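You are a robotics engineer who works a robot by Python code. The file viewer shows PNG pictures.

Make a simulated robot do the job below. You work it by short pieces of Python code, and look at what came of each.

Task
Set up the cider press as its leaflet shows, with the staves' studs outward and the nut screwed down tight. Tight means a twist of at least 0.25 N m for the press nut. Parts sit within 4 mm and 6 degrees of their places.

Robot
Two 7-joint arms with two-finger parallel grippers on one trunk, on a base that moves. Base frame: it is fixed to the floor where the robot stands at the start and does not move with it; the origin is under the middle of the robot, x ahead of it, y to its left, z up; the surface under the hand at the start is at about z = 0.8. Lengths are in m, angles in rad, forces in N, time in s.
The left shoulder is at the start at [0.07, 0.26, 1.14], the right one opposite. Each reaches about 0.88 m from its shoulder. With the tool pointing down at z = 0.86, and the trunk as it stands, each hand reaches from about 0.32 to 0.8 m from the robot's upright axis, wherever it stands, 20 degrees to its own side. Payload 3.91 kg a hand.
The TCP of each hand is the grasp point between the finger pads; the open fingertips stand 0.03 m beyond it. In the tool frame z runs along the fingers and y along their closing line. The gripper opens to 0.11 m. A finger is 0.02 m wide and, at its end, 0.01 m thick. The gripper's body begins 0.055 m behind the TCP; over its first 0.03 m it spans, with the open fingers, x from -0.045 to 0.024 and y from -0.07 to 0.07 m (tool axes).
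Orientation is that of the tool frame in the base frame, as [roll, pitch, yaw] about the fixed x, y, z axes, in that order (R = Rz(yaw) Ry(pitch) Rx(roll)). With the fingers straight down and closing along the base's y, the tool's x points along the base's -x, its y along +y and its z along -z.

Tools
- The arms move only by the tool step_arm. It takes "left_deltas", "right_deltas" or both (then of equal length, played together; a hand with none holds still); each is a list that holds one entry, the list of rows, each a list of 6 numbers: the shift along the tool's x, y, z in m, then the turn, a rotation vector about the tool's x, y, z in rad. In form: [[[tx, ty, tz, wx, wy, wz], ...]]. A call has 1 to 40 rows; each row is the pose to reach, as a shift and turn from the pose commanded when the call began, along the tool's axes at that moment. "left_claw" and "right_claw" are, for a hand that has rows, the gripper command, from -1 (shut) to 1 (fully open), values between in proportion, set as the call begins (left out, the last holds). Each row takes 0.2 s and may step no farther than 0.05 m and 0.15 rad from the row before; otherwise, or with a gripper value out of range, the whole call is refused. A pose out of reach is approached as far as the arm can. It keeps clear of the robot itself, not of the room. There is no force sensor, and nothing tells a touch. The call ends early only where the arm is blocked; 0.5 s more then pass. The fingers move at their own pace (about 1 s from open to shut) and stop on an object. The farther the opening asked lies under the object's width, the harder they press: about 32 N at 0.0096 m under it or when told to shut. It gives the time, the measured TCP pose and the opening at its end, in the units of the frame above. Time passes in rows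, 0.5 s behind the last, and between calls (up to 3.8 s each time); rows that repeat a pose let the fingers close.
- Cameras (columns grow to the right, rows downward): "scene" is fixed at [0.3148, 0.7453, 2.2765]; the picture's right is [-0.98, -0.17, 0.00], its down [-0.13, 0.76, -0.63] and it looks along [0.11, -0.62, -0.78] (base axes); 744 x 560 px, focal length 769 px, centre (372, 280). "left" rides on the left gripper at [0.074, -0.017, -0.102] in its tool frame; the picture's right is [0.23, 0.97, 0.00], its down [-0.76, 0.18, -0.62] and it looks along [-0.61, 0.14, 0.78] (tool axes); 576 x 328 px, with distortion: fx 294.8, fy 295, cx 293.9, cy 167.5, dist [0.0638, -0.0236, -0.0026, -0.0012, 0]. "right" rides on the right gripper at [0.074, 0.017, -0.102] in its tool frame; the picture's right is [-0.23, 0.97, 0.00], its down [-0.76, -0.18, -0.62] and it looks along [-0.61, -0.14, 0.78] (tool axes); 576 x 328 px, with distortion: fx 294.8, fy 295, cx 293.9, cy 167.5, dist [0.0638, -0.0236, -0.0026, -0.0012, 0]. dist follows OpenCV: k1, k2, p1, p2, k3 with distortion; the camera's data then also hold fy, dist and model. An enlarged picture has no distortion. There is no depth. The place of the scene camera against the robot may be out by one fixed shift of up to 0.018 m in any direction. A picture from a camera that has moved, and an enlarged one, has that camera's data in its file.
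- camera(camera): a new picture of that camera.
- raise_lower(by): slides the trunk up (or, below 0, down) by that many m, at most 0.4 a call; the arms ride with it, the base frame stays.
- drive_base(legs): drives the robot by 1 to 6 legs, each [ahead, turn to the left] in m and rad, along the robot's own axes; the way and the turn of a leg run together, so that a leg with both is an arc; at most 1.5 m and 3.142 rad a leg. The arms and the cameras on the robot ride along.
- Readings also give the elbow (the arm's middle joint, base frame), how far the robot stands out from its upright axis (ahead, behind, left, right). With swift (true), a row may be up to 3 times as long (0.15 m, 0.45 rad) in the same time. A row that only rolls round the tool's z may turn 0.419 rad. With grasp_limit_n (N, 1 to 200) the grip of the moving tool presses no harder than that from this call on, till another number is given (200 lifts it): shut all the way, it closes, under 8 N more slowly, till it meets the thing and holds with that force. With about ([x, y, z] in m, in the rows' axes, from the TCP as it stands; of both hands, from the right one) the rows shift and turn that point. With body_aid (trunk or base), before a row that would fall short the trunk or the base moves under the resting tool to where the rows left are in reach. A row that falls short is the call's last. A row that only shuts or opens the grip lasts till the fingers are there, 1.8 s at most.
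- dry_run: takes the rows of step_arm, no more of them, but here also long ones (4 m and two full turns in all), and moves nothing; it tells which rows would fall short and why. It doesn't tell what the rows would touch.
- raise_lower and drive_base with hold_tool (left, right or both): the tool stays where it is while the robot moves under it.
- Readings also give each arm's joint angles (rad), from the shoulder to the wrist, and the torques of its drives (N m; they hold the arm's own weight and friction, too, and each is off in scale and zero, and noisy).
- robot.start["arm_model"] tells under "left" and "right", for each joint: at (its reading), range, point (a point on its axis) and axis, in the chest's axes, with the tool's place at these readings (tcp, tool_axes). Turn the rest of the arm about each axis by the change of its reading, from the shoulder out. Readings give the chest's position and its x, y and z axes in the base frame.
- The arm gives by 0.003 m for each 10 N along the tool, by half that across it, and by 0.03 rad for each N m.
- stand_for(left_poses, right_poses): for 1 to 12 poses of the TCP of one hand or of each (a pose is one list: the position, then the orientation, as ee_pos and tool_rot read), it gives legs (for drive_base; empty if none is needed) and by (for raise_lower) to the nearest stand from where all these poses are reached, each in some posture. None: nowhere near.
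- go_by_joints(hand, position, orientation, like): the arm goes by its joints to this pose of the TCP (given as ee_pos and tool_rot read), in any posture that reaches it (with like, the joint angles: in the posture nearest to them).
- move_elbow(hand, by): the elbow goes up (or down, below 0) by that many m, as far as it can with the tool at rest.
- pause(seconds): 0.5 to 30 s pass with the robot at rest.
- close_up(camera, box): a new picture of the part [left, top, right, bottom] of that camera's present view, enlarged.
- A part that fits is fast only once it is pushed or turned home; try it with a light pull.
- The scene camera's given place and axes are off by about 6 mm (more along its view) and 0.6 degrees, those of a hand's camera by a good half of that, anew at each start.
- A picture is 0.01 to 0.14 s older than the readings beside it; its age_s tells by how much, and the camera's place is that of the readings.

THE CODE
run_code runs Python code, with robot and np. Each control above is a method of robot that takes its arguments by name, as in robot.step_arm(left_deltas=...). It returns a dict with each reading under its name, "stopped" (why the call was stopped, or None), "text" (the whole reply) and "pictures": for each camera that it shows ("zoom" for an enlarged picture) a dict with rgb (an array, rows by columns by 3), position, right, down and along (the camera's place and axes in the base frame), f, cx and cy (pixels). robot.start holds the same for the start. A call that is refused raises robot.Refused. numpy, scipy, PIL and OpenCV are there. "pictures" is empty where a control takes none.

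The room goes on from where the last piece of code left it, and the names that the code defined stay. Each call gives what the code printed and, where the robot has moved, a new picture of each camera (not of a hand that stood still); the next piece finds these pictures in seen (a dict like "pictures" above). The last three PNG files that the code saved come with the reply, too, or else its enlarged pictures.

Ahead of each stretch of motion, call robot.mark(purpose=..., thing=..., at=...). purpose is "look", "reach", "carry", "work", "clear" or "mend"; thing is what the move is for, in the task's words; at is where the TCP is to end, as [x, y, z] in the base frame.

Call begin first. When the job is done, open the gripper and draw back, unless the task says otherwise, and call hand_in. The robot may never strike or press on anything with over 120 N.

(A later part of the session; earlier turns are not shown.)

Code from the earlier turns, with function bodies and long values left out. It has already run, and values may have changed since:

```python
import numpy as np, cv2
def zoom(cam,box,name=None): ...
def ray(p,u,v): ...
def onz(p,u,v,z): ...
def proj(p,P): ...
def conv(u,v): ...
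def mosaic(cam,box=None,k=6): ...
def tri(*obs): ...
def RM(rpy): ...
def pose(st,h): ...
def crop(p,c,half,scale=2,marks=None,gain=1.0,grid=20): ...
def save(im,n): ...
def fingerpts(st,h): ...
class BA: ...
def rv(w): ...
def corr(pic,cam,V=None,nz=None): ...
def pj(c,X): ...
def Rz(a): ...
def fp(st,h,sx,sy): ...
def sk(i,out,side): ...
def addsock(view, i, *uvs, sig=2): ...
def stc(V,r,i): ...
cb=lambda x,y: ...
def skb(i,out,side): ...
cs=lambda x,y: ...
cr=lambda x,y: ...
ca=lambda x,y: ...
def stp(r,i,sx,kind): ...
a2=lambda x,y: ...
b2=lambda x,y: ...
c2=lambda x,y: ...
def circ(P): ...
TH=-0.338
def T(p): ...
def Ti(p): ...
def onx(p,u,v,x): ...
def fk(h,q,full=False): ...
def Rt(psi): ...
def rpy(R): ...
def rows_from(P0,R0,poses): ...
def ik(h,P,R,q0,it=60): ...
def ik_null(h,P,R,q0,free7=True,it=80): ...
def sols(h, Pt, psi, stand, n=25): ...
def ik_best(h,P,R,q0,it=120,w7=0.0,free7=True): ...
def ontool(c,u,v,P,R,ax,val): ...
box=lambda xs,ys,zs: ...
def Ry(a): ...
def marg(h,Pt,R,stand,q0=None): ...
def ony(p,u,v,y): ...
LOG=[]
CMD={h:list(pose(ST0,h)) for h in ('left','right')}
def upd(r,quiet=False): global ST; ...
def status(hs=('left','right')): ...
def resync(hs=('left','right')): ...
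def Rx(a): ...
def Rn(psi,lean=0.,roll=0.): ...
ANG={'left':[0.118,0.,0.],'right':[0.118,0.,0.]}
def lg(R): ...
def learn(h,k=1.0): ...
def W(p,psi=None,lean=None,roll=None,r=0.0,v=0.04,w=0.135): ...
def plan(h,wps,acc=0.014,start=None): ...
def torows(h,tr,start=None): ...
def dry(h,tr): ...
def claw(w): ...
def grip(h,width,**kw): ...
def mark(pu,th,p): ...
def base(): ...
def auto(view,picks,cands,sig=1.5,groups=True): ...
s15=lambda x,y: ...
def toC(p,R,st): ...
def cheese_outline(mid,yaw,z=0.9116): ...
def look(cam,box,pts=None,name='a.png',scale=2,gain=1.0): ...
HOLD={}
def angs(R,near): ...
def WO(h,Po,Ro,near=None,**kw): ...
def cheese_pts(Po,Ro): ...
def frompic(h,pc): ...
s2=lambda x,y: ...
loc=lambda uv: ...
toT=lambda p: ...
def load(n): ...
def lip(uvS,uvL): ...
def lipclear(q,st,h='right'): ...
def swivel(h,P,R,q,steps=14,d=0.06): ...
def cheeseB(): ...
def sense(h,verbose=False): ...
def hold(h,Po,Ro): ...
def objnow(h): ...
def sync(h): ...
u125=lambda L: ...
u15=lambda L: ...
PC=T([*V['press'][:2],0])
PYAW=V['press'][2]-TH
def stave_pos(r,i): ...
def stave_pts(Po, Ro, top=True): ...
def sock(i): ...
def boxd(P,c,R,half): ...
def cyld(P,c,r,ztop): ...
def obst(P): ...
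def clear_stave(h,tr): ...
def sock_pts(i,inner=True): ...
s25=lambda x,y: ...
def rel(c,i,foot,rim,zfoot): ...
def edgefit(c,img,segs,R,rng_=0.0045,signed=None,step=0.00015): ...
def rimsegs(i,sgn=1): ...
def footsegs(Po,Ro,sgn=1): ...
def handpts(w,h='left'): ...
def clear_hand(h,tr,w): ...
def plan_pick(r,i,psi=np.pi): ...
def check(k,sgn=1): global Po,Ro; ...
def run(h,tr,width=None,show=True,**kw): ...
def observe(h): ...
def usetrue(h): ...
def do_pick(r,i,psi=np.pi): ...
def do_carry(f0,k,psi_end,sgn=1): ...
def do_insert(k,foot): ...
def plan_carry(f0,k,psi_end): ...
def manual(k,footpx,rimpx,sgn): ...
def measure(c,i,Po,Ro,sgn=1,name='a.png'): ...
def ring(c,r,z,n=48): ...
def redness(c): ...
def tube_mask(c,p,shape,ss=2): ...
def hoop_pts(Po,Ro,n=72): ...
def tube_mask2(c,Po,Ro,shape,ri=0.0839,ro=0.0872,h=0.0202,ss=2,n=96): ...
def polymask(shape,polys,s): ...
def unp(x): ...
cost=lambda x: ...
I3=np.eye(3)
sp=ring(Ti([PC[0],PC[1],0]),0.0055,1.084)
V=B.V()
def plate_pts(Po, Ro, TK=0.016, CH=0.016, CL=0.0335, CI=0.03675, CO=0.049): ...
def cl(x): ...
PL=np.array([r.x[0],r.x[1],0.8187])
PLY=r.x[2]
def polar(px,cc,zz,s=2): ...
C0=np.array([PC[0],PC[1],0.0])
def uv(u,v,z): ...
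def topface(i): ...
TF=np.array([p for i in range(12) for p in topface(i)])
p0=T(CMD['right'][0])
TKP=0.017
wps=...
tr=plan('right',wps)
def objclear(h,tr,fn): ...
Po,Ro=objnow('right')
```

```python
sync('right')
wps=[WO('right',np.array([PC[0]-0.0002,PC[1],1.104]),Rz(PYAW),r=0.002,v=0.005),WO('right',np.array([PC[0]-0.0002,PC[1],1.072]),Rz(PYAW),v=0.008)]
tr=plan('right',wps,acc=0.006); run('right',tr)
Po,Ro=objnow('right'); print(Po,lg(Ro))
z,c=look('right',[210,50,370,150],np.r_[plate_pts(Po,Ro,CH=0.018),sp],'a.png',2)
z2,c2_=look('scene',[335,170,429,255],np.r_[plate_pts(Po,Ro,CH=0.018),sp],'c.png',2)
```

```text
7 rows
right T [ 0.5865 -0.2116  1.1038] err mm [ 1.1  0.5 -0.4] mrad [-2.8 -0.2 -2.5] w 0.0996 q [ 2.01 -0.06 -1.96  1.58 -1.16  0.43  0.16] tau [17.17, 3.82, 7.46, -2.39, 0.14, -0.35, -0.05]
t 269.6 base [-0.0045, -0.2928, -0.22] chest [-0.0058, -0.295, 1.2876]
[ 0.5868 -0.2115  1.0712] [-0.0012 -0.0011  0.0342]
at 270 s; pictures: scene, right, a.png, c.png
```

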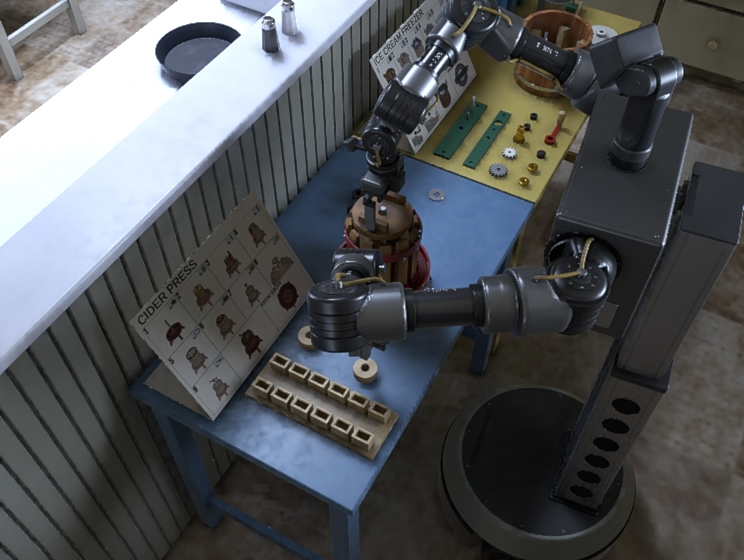

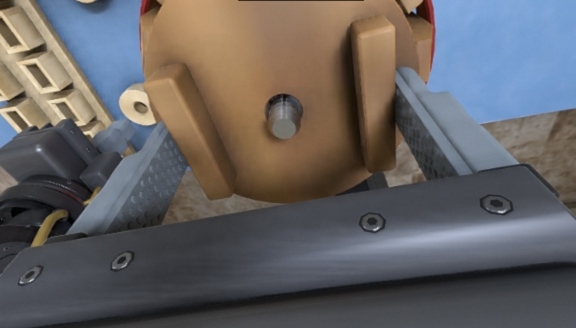

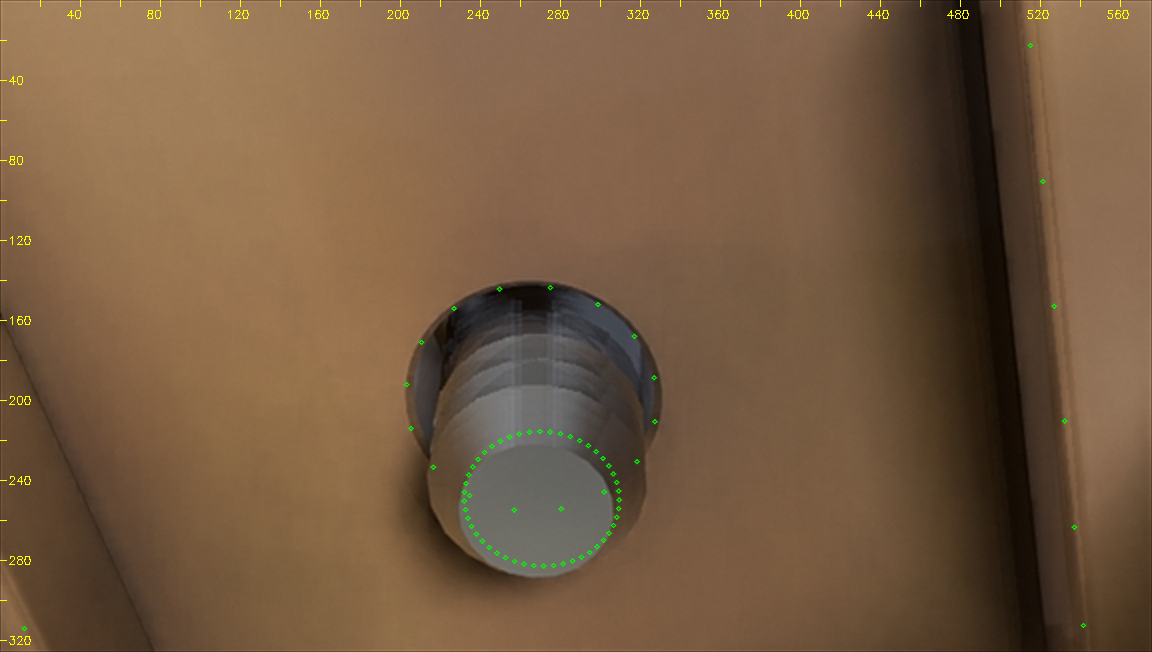

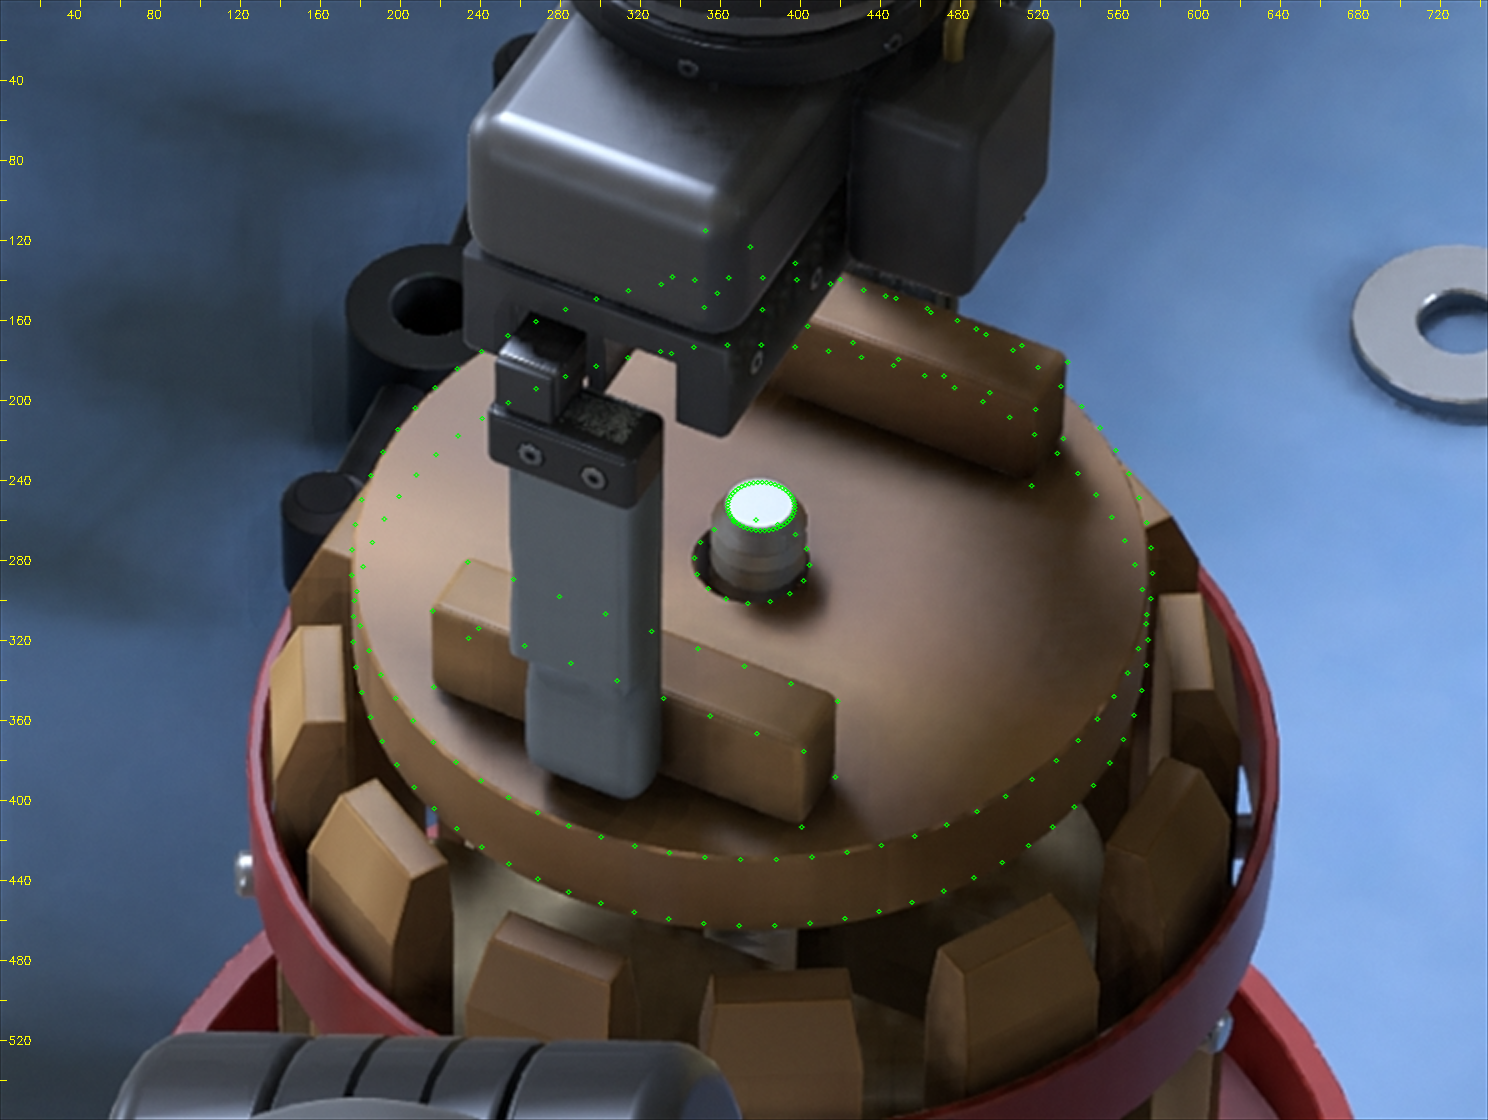

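```python
sync('right')
wps=[WO('right',np.array([PC[0]-0.0002,PC[1],1.062]),Rz(PYAW),r=0.003,v=0.006),WO('right',np.array([PC[0]-0.0002,PC[1],1.015]),Rz(PYAW),v=0.011,r=0.003),WO('right',np.array([PC[0]-0.0002,PC[1],1.0052]),Rz(PYAW),v=0.005)]
tr=plan('right',wps,acc=0.006); run('right',tr)
Po,Ro=objnow('right'); print(Po,lg(Ro))
z,c=look('right',[0,0,576,328],np.r_[plate_pts(Po,Ro,CH=0.018),sp,TF],'a.png',2)
z2,c2_=look('scene',[335,185,429,265],np.r_[plate_pts(Po,Ro,CH=0.018),sp],'c.png',2)
```

```text
9 rows
right T [ 0.5876 -0.2124  1.0456] err mm [ 1.8 -0.6  8.2] mrad [6.2 4.4 7.5] w 0.0996 q [ 1.89 -0.06 -2.    1.57 -1.11  0.32  0.14] tau [11.57, 0.42, 4.02, -0.66, 0.36, 0.04, -0.06]
t 271.5 base [-0.0045, -0.2928, -0.22] chest [-0.0069, -0.2931, 1.2893]
[ 0.587  -0.2123  1.0122] [0.0052 0.0059 0.0445]
at 272 s; pictures: scene, right, a.png, c.png
```

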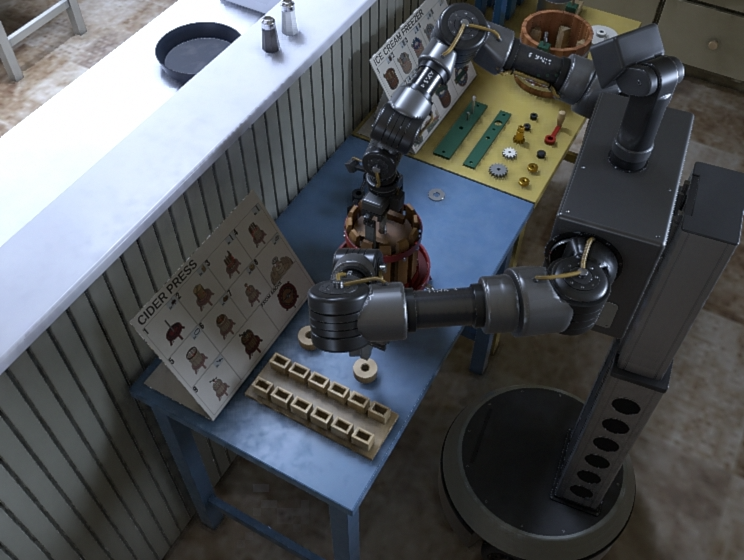

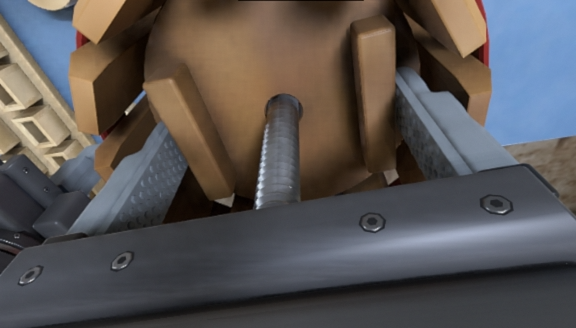

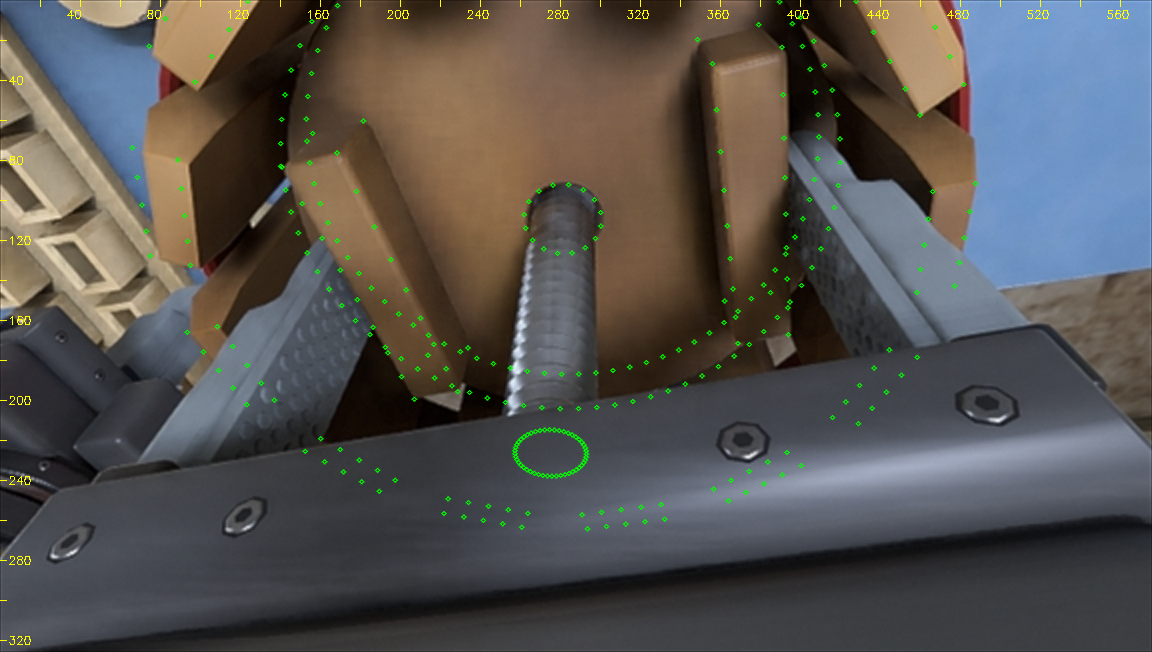

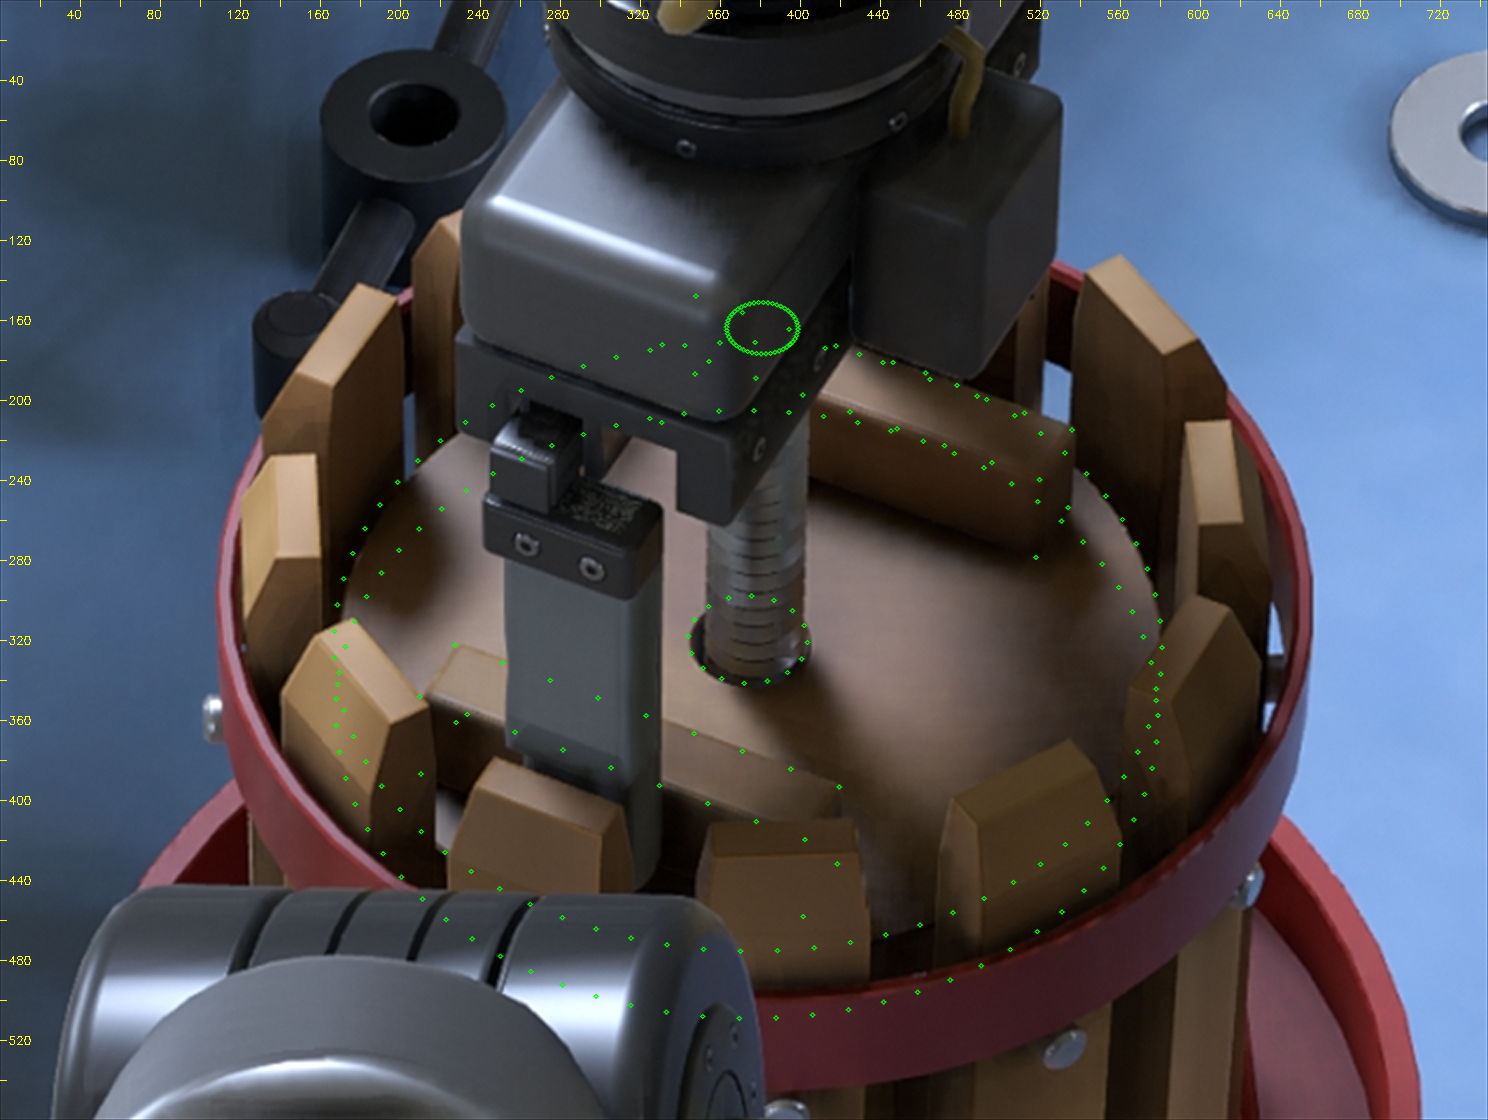

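```python
P,R=sense('right',True); print(T(P))
def totool(cc,u,v,axis,val):
    o=R.T@(np.array(cc['position'])-P); d=R.T@ray(cc,u,v); return (o+d*(val-o[axis])/d[axis]).round(4)
for nm,px,ax,val in [('rail corner',(726,525),0,-0.024),('rail corner',(726,525),1,-0.056),('rail corner',(726,525),1,0.056),('rail far',(456,408),0,0.024),('carriage low',(625,600),0,-0.012),('carriage top',(627,530),0,-0.012),('step',(625,790),0,-0.011),('rack low',(555,513),0,0.0)]:
    print(nm,totool(c2_,px[0]/2,px[1]/2,ax,val))
z3,c3=look('scene',[360,195,400,235],None,'b.png',1,gain=1.6)
z4,c4=look('scene',[385,215,435,265],None,'a.png',2,gain=1.6)
```

```text
pic-reading [-0.3 -0.2 -2.4] [ 1.5 -0.3  1. ]
[ 0.5874 -0.2125  1.0444]
rail corner [-0.024  -0.0583 -0.0604]
rail corner [-0.0229 -0.056  -0.0578]
rail corner [0.0305 0.056  0.0734]
rail far [ 0.024  -0.0528 -0.0582]
carriage low [-0.012  -0.0679 -0.0476]
carriage top [-0.012  -0.0673 -0.0622]
step [-0.011  -0.0656 -0.0023]
rack low [ 0.     -0.0673 -0.0602]
at 272 s; pictures: b.png, a.png
```

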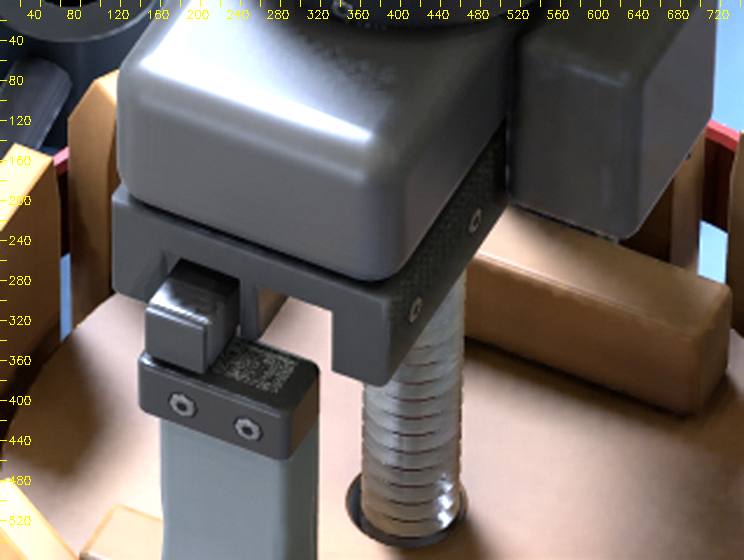

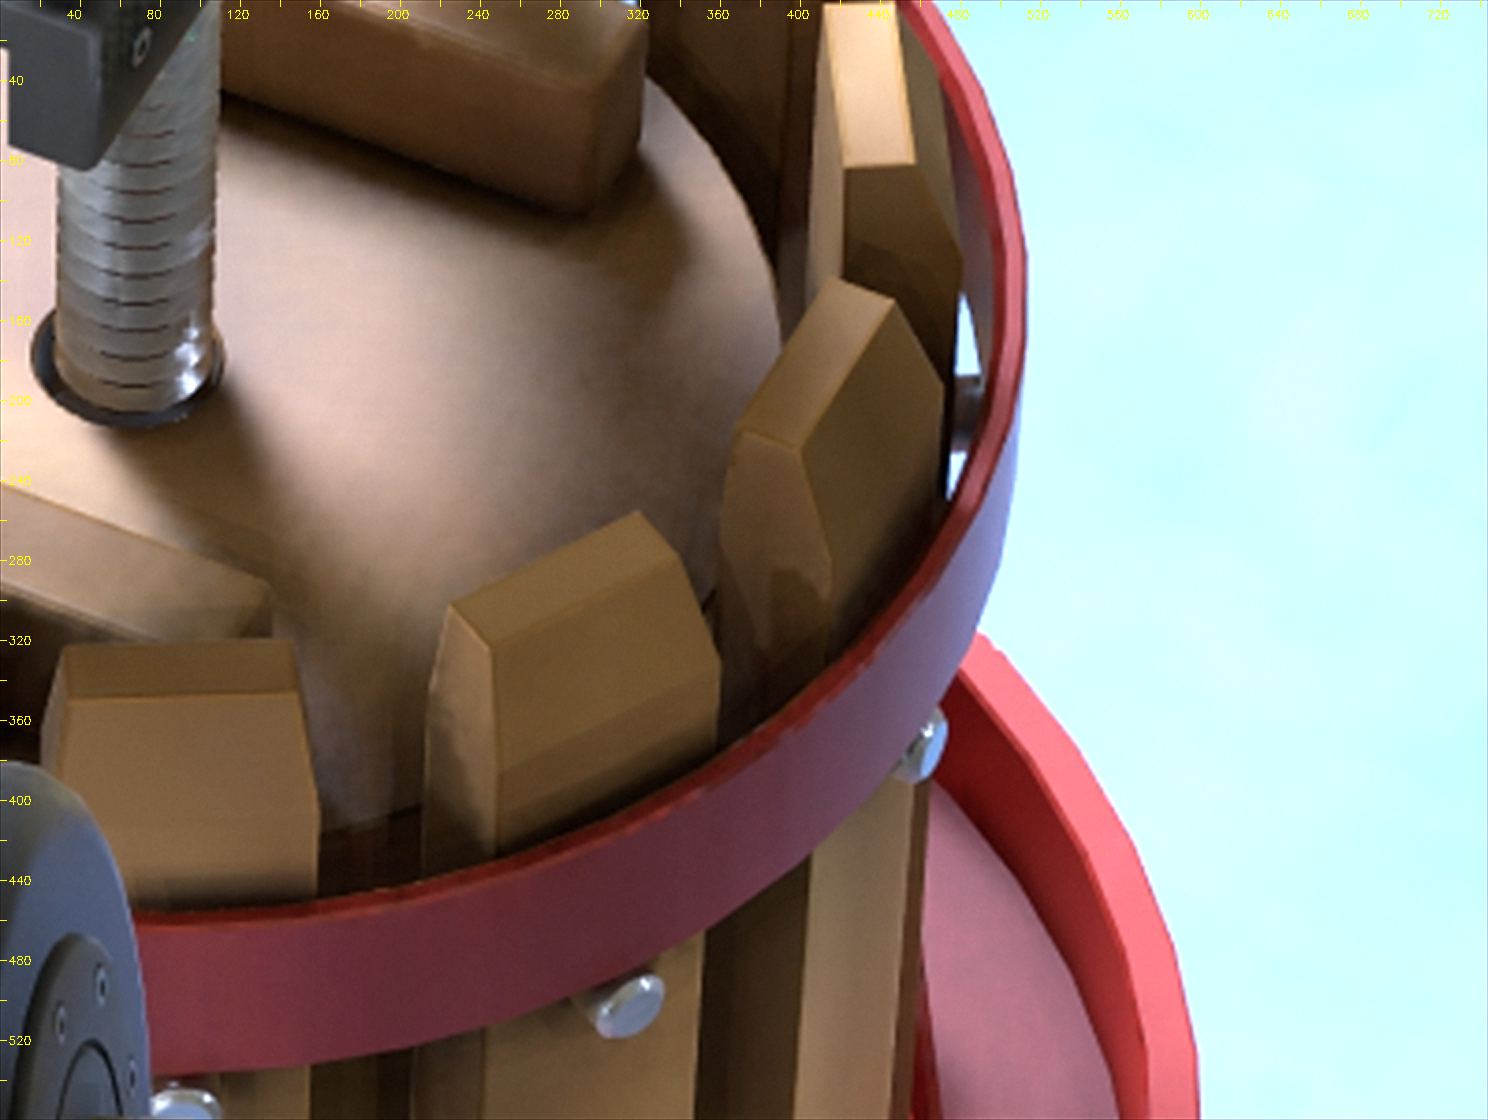

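```python
for zz in (0.985,0.989,0.993,0.997):
    out=[]
    for p in [(440,685),(705,785),(940,875),(455,575),(700,660),(1000,765)]:
        Q=Rz(-PYAW)@(T(onz(c2_,p[0]/2,p[1]/2,zz))-C0); out.append(round(Q[1]*1e3,1))
    print(zz,out,polar([(700,459),(586,482),(868,472),(1060,580),(452,570),(1120,690)],c2_,zz))
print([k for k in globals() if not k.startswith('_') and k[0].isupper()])
```

```text
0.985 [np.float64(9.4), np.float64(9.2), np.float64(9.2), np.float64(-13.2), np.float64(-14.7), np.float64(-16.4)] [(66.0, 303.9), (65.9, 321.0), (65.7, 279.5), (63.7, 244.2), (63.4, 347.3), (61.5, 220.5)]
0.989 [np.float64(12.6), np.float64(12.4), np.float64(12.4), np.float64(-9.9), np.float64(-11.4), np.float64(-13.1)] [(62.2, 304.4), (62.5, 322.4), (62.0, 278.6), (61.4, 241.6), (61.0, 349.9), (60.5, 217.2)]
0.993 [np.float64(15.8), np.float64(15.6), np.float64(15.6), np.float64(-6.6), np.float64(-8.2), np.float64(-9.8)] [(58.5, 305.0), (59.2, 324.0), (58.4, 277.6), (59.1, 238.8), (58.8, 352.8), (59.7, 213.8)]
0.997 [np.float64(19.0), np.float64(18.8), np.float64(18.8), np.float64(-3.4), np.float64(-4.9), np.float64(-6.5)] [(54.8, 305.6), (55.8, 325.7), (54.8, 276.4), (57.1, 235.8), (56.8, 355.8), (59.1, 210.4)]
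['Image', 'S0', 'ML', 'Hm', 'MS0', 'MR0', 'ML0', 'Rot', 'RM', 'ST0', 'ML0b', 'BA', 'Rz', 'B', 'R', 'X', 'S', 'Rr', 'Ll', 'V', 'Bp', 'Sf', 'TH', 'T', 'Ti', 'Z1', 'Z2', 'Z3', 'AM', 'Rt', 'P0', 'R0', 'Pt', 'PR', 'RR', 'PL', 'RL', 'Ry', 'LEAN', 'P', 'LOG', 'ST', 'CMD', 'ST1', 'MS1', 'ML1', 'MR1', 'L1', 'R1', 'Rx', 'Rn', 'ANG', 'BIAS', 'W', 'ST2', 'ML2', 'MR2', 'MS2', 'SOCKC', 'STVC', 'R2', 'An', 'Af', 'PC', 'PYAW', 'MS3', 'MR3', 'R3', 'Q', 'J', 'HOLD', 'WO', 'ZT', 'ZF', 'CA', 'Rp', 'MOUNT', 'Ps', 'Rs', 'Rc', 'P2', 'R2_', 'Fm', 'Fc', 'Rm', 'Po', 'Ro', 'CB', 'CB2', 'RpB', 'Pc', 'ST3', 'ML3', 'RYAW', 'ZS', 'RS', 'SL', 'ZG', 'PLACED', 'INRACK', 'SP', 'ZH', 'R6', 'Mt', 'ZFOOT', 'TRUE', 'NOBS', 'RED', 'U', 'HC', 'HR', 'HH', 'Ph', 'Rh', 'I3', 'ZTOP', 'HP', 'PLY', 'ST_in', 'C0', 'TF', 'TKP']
at 272 s; pictures: none, as the robot has not moved
```

```python
dcam=T(np.array(c2_['position']))-C0; dcam[2]=0; dcam/=np.linalg.norm(dcam)
for zz in (0.98,0.985,0.99,0.995,1.0): print(zz,(proj(c2_,np.array([Ti(C0+0.008*dcam+[0,0,zz])]))*2).round(0))
z3,c3=look('right',[240,75,330,135],None,'b.png',2,gain=1.8)
z4,c4=look('scene',[225,215,305,320],None,'a.png',2,gain=2.0)
print([k for k in ['MS1','MS2','MS3','MR3','ML3','ST3'] if k in globals()], type(LOG), len(LOG))
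```

```text
0.98 [[751. 813.]]
0.985 [[751. 792.]]
0.99 [[752. 772.]]
0.995 [[752. 751.]]
1.0 [[753. 730.]]
['MS1', 'MS2', 'MS3', 'MR3', 'ML3', 'ST3'] <class 'list'> 114
at 272 s; pictures: b.png, a.png
```

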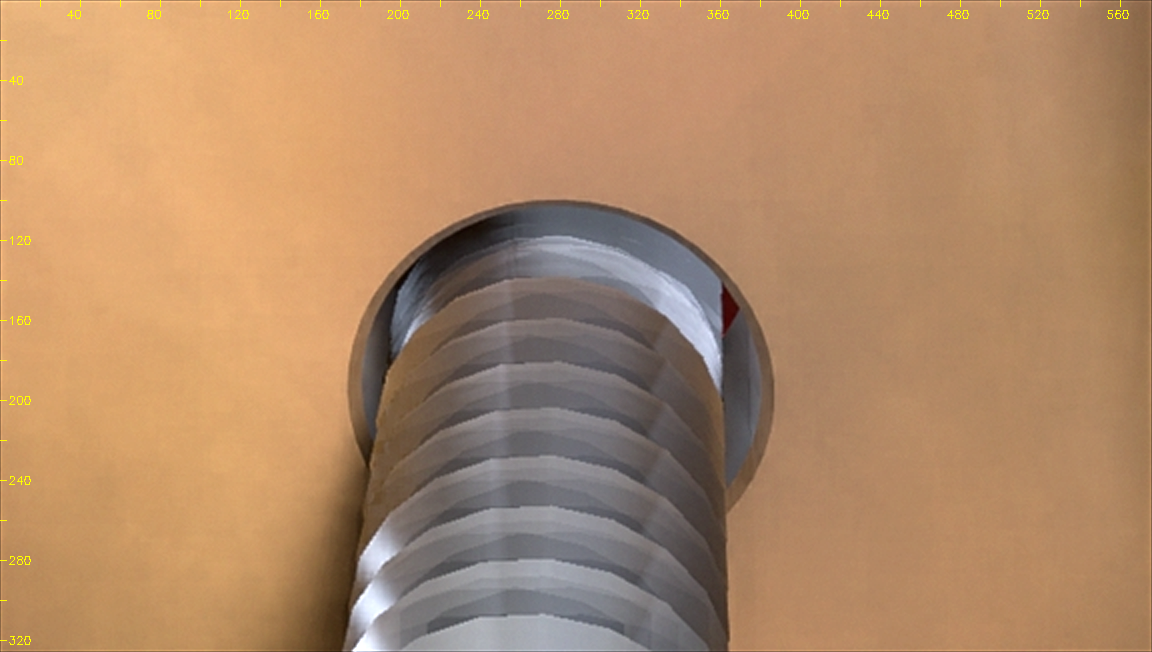

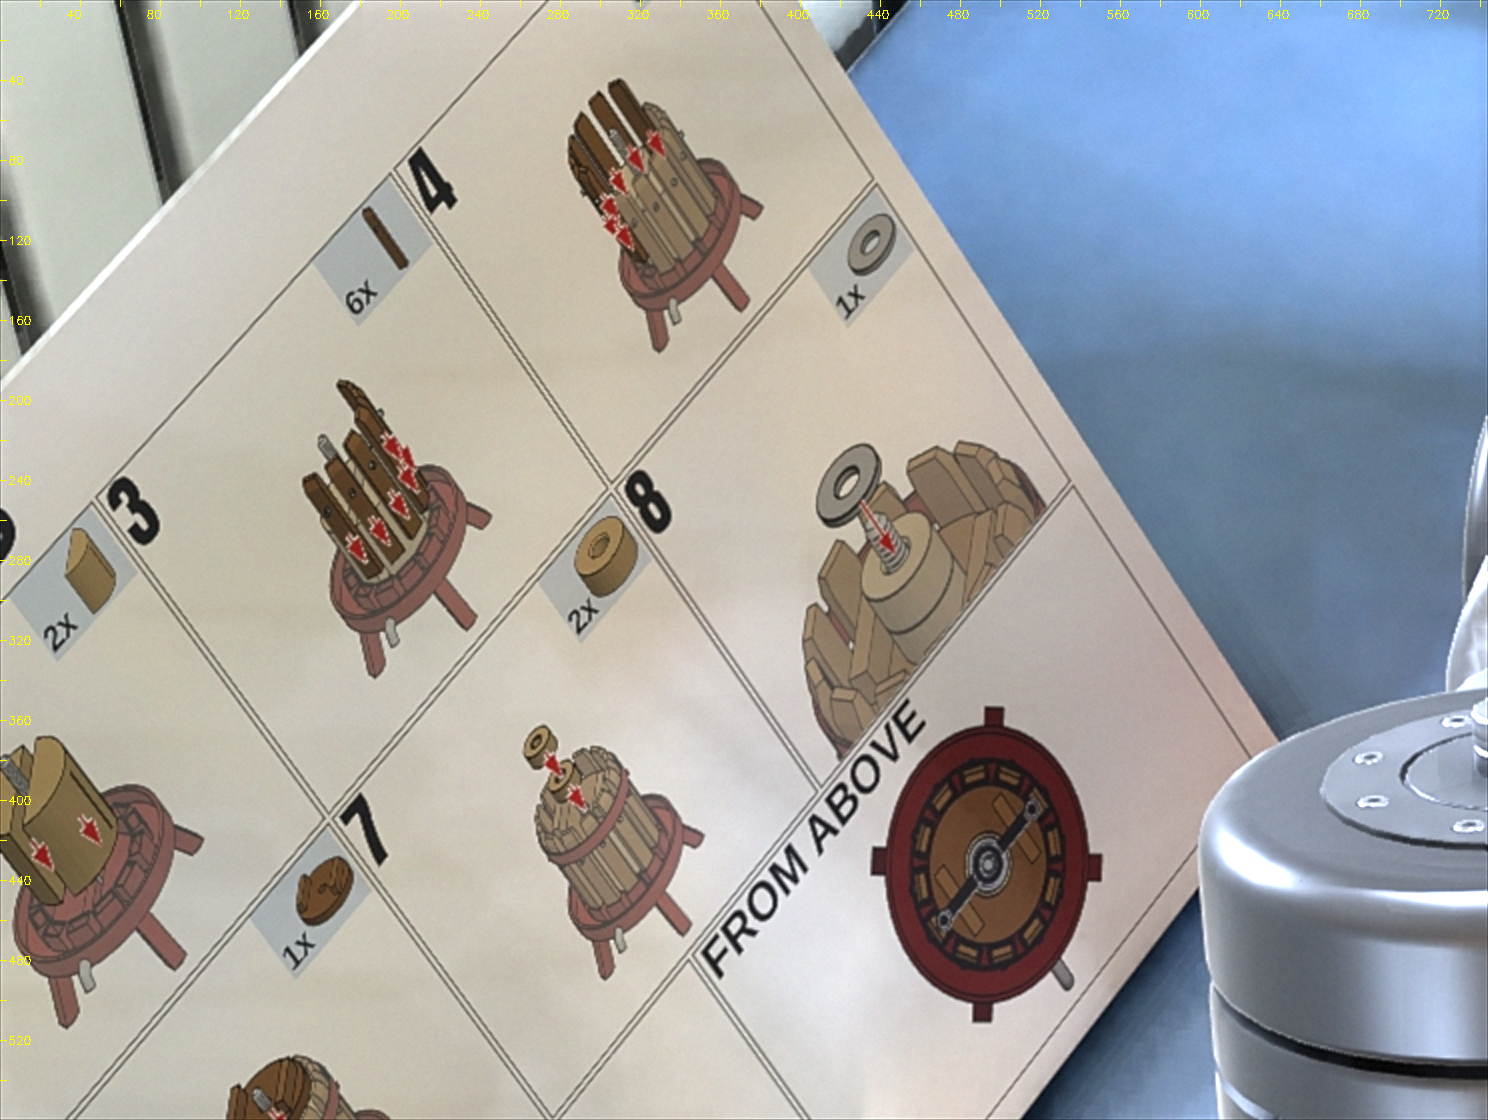

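```python
pc0=T(CMD['right'][0]); print(pc0)
a0=ANG['right']
wps=[W(pc0+[-0.0003,0,0.005],v=0.004),W(pc0+[-0.0013,-0.0003,0.0045],v=0.002)]
tr=plan('right',wps,acc=0.006); mark('work','plate',wps[-1]['p']); run('right',tr)
Po,Ro=objnow('right'); print(Po,lg(Ro))
z3,c3=look('right',[240,75,330,135],None,'b.png',1,gain=1.8)
z2,c2_=look('scene',[335,185,429,265],np.r_[plate_pts(Po,Ro,CH=0.018),sp],'c.png',2)
```

```text
[ 0.5857 -0.2124  1.0374]
3 rows
right T [ 0.585  -0.2136  1.045 ] err mm [ 0.3 -1.1  3.1] mrad [5.6 2.5 7.5] w 0.0996 q [ 1.89 -0.06 -2.    1.58 -1.11  0.32  0.16] tau [15.76, 2.06, 6.99, -1.14, 0.03, 0.37, -0.16]
t 272.5 base [-0.0045, -0.2928, -0.22] chest [-0.0059, -0.2955, 1.2874]
[ 0.5848 -0.2132  1.0124] [0.0049 0.0046 0.0437]
at 273 s; pictures: scene, b.png, c.png
```

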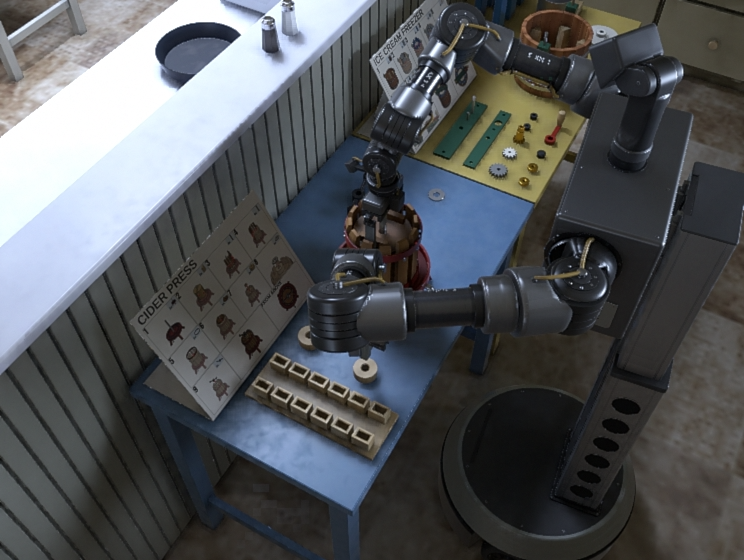

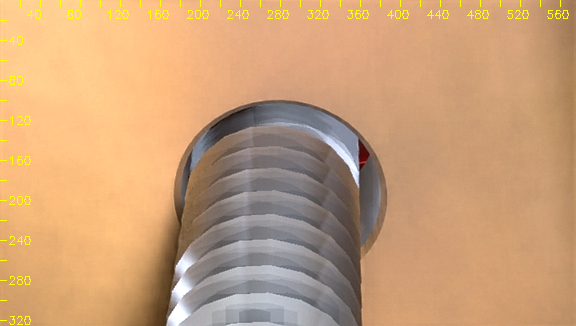

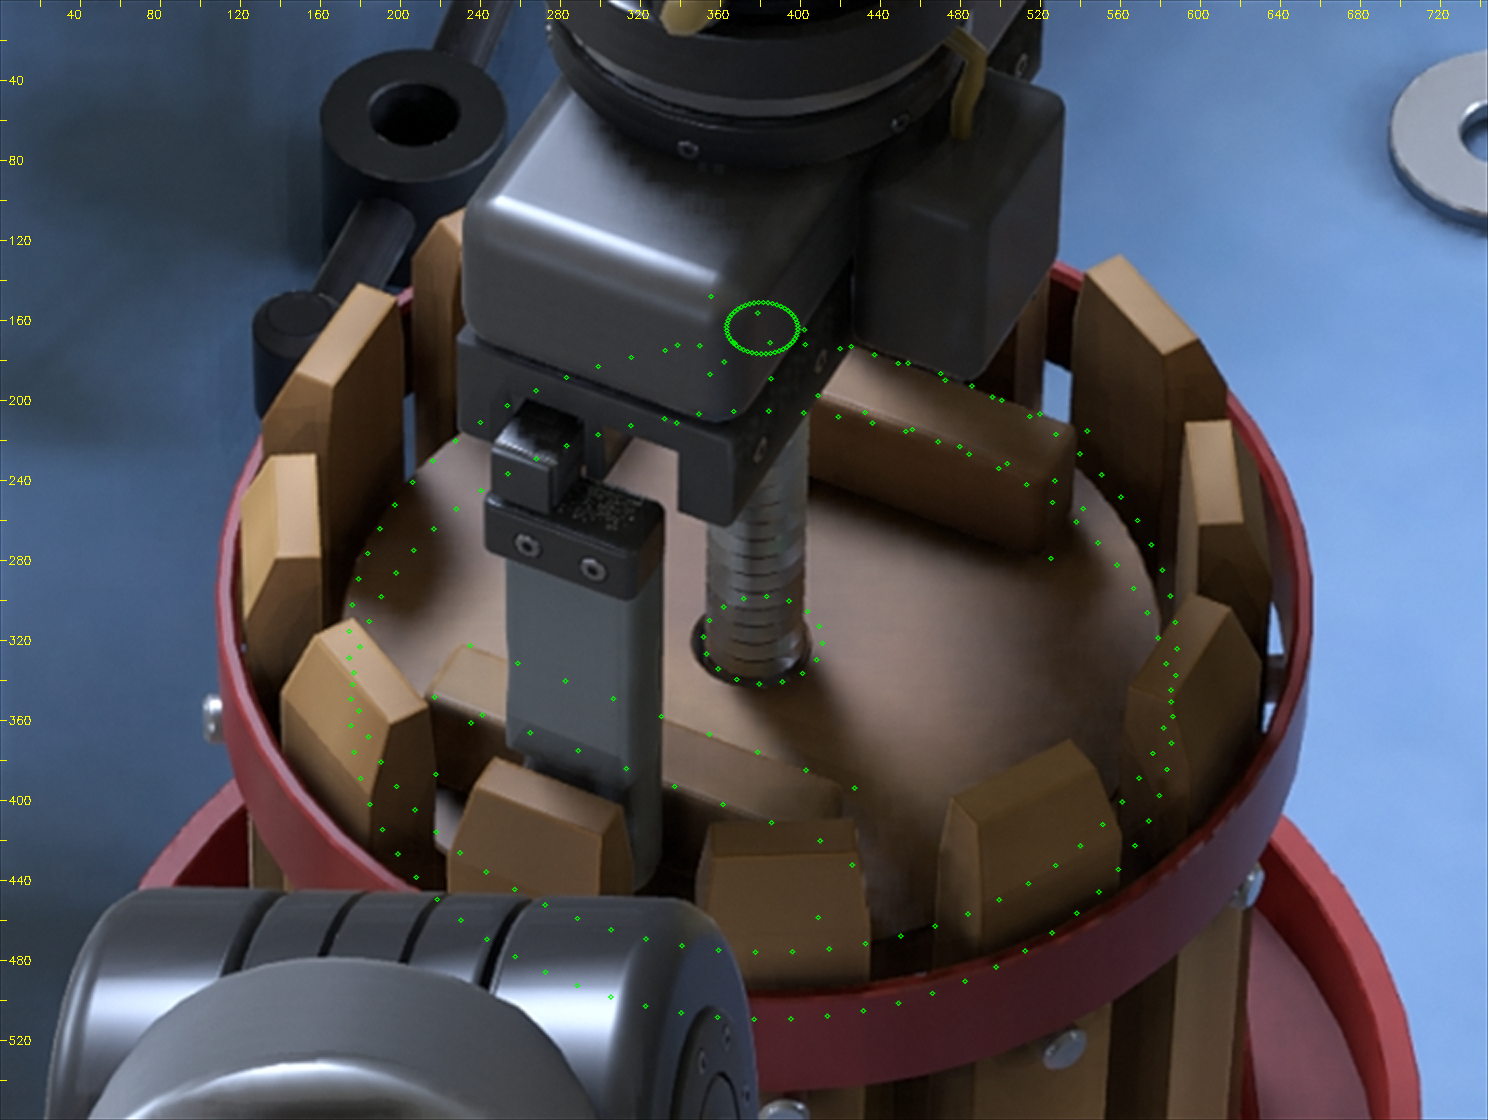

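```python
pc0=T(CMD['right'][0])
tr=plan('right',[W(pc0+[0.001,0.0003,0.003],v=0.004)],acc=0.006); tr=tr+tr[-1:]
mark('clear','plate',pc0+[0,0,0.003]); run('right',tr,width=0.105)
z3,c3=look('right',[240,75,330,135],None,'b.png',1,gain=1.8)
z2,c2_=look('scene',[335,185,429,265],np.r_[plate_pts(np.array([PC[0],PC[1],1.006]),Rz(PYAW),CH=0.018),sp],'c.png',2)
```

```text
3 rows
right T [ 0.5862 -0.213   1.0446] err mm [ 0.5 -0.8 -0.3] mrad [5.6 2.5 9.5] w 0.1055 q [ 1.89 -0.06 -2.    1.58 -1.11  0.32  0.15] tau [16.86, 3.22, 7.81, -1.66, 0.01, 0.02, -0.08]
t 273.3 base [-0.0045, -0.2928, -0.22] chest [-0.006, -0.2954, 1.2875]
at 273 s; pictures: scene, right, b.png, c.png
```

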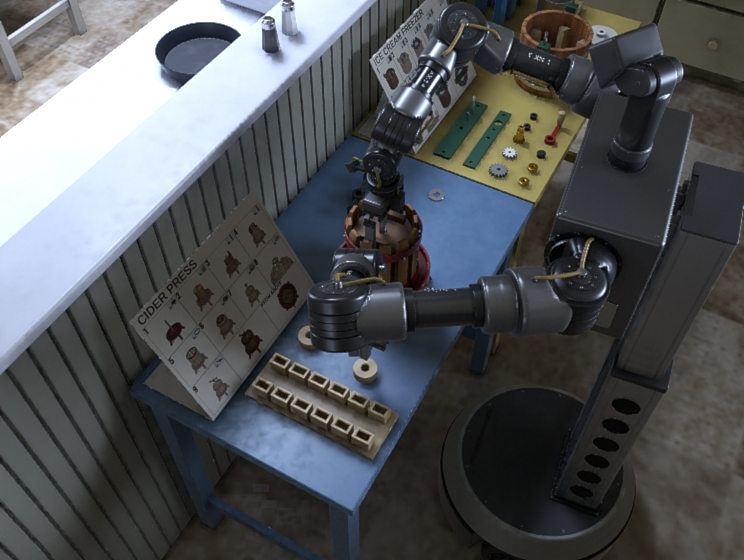

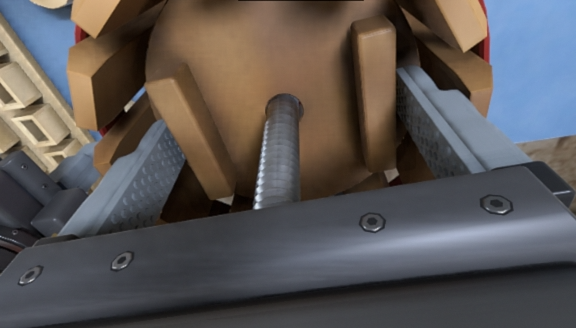

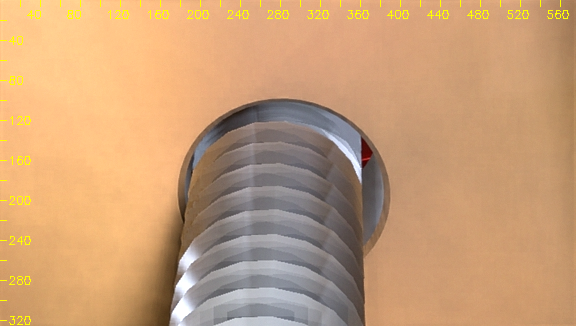

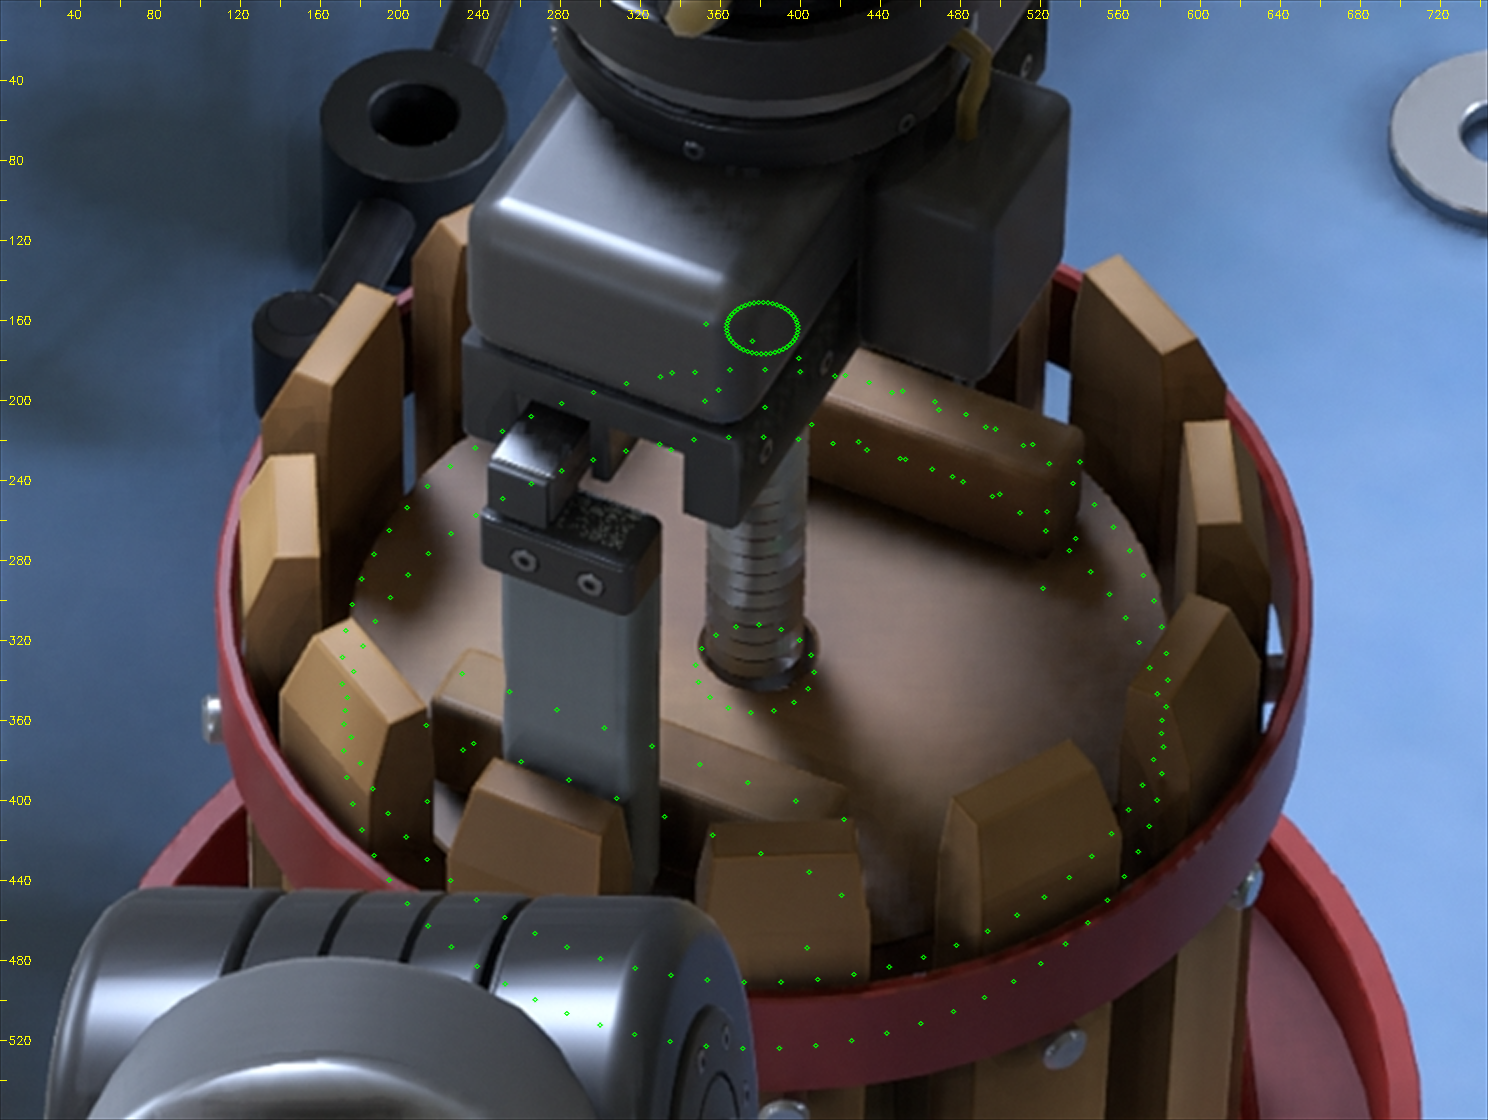

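```python
usetrue('right'); p0=T(CMD['right'][0]); print(p0, T(sense('right')[0]))
WA=T(np.array(V['washer'])); psw=np.pi+PYAW
wps=[W([p0[0],p0[1],1.15],psw,0,0,r=0.025,v=0.028),W([0.60,-0.40,1.15],r=0.08),W([WA[0],WA[1],1.02],r=0.06),W([WA[0],WA[1],0.895],v=0.035)]
tr=plan('right',wps); print(len(tr),dry('right',tr)); print(clear_hand('right',tr,0.105))
```

```text
[ 0.5858 -0.2127  1.0447] [ 0.5858 -0.2129  1.045 ]
19 every row is in reach
[('s9', 0.002), ('s9', 0.007), ('s9', 0.021), ('spindle', 0.046), ('spindle', 0.043), ('spindle', 0.036), ('spindle', 0.047), ('s9', 0.068), ('s9', 0.068), ('s9', 0.083), ('s9', 0.106), ('s9', 0.132), ('s9', 0.159), ('tray', 0.18), ('tray', 0.179), ('tray', 0.175), ('tray', 0.169), ('tray', 0.168), ('tray', 0.168)]
at 273 s; pictures: scene
```

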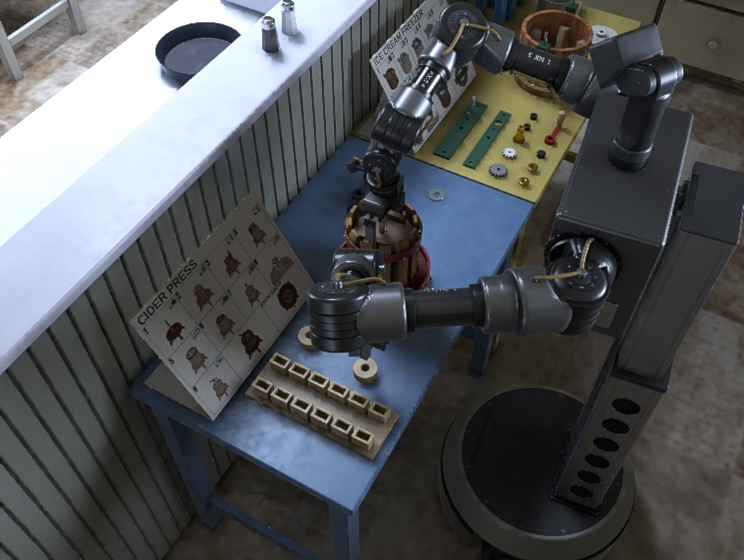

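```python
wps=[W([p0[0],p0[1],1.075],psw,0,0,r=0.003,v=0.014)]+wps
tr=plan('right',wps); mark('clear','plate',wps[-1]['p']); run('right',tr); print(observe('right'))
def washer_pts(Po,Ro=I3): return np.array([Ti(Po+Ro@[r*np.cos(a),r*np.sin(a),z]) for r,z,n in((0.0223,0,36),(0.0223,-0.004,36),(0.0095,0,18)) for a in np.linspace(0,2*np.pi,n,endpoint=False)])
z,c=look('right',[200,0,380,110],washer_pts(WA),'a.png',2)
z2,c2_=look('scene',[335,185,429,265],np.r_[plate_pts(np.array([PC[0],PC[1],1.011]),Rz(PYAW),CH=0.018),sp,TF],'c.png',2)
```

```text
20 rows
right T [ 0.6103 -0.5671  0.8959] err mm [0.8 0.6 0.9] mrad [ 5.6  2.4 -2.5] w 0.1055 q [ 1.62  0.77 -2.16  1.8  -1.02 -0.07 -0.49] tau [15.39, 0.07, 7.75, 0.9, 0.11, -0.08, -0.06]
t 277.6 base [-0.0045, -0.2928, -0.22] chest [-0.006, -0.2956, 1.2882]
(array([0.9, 1.3, 0.3]), array([ 4.8,  4.4, -2.5]))
at 278 s; pictures: scene, right, a.png, c.png
```

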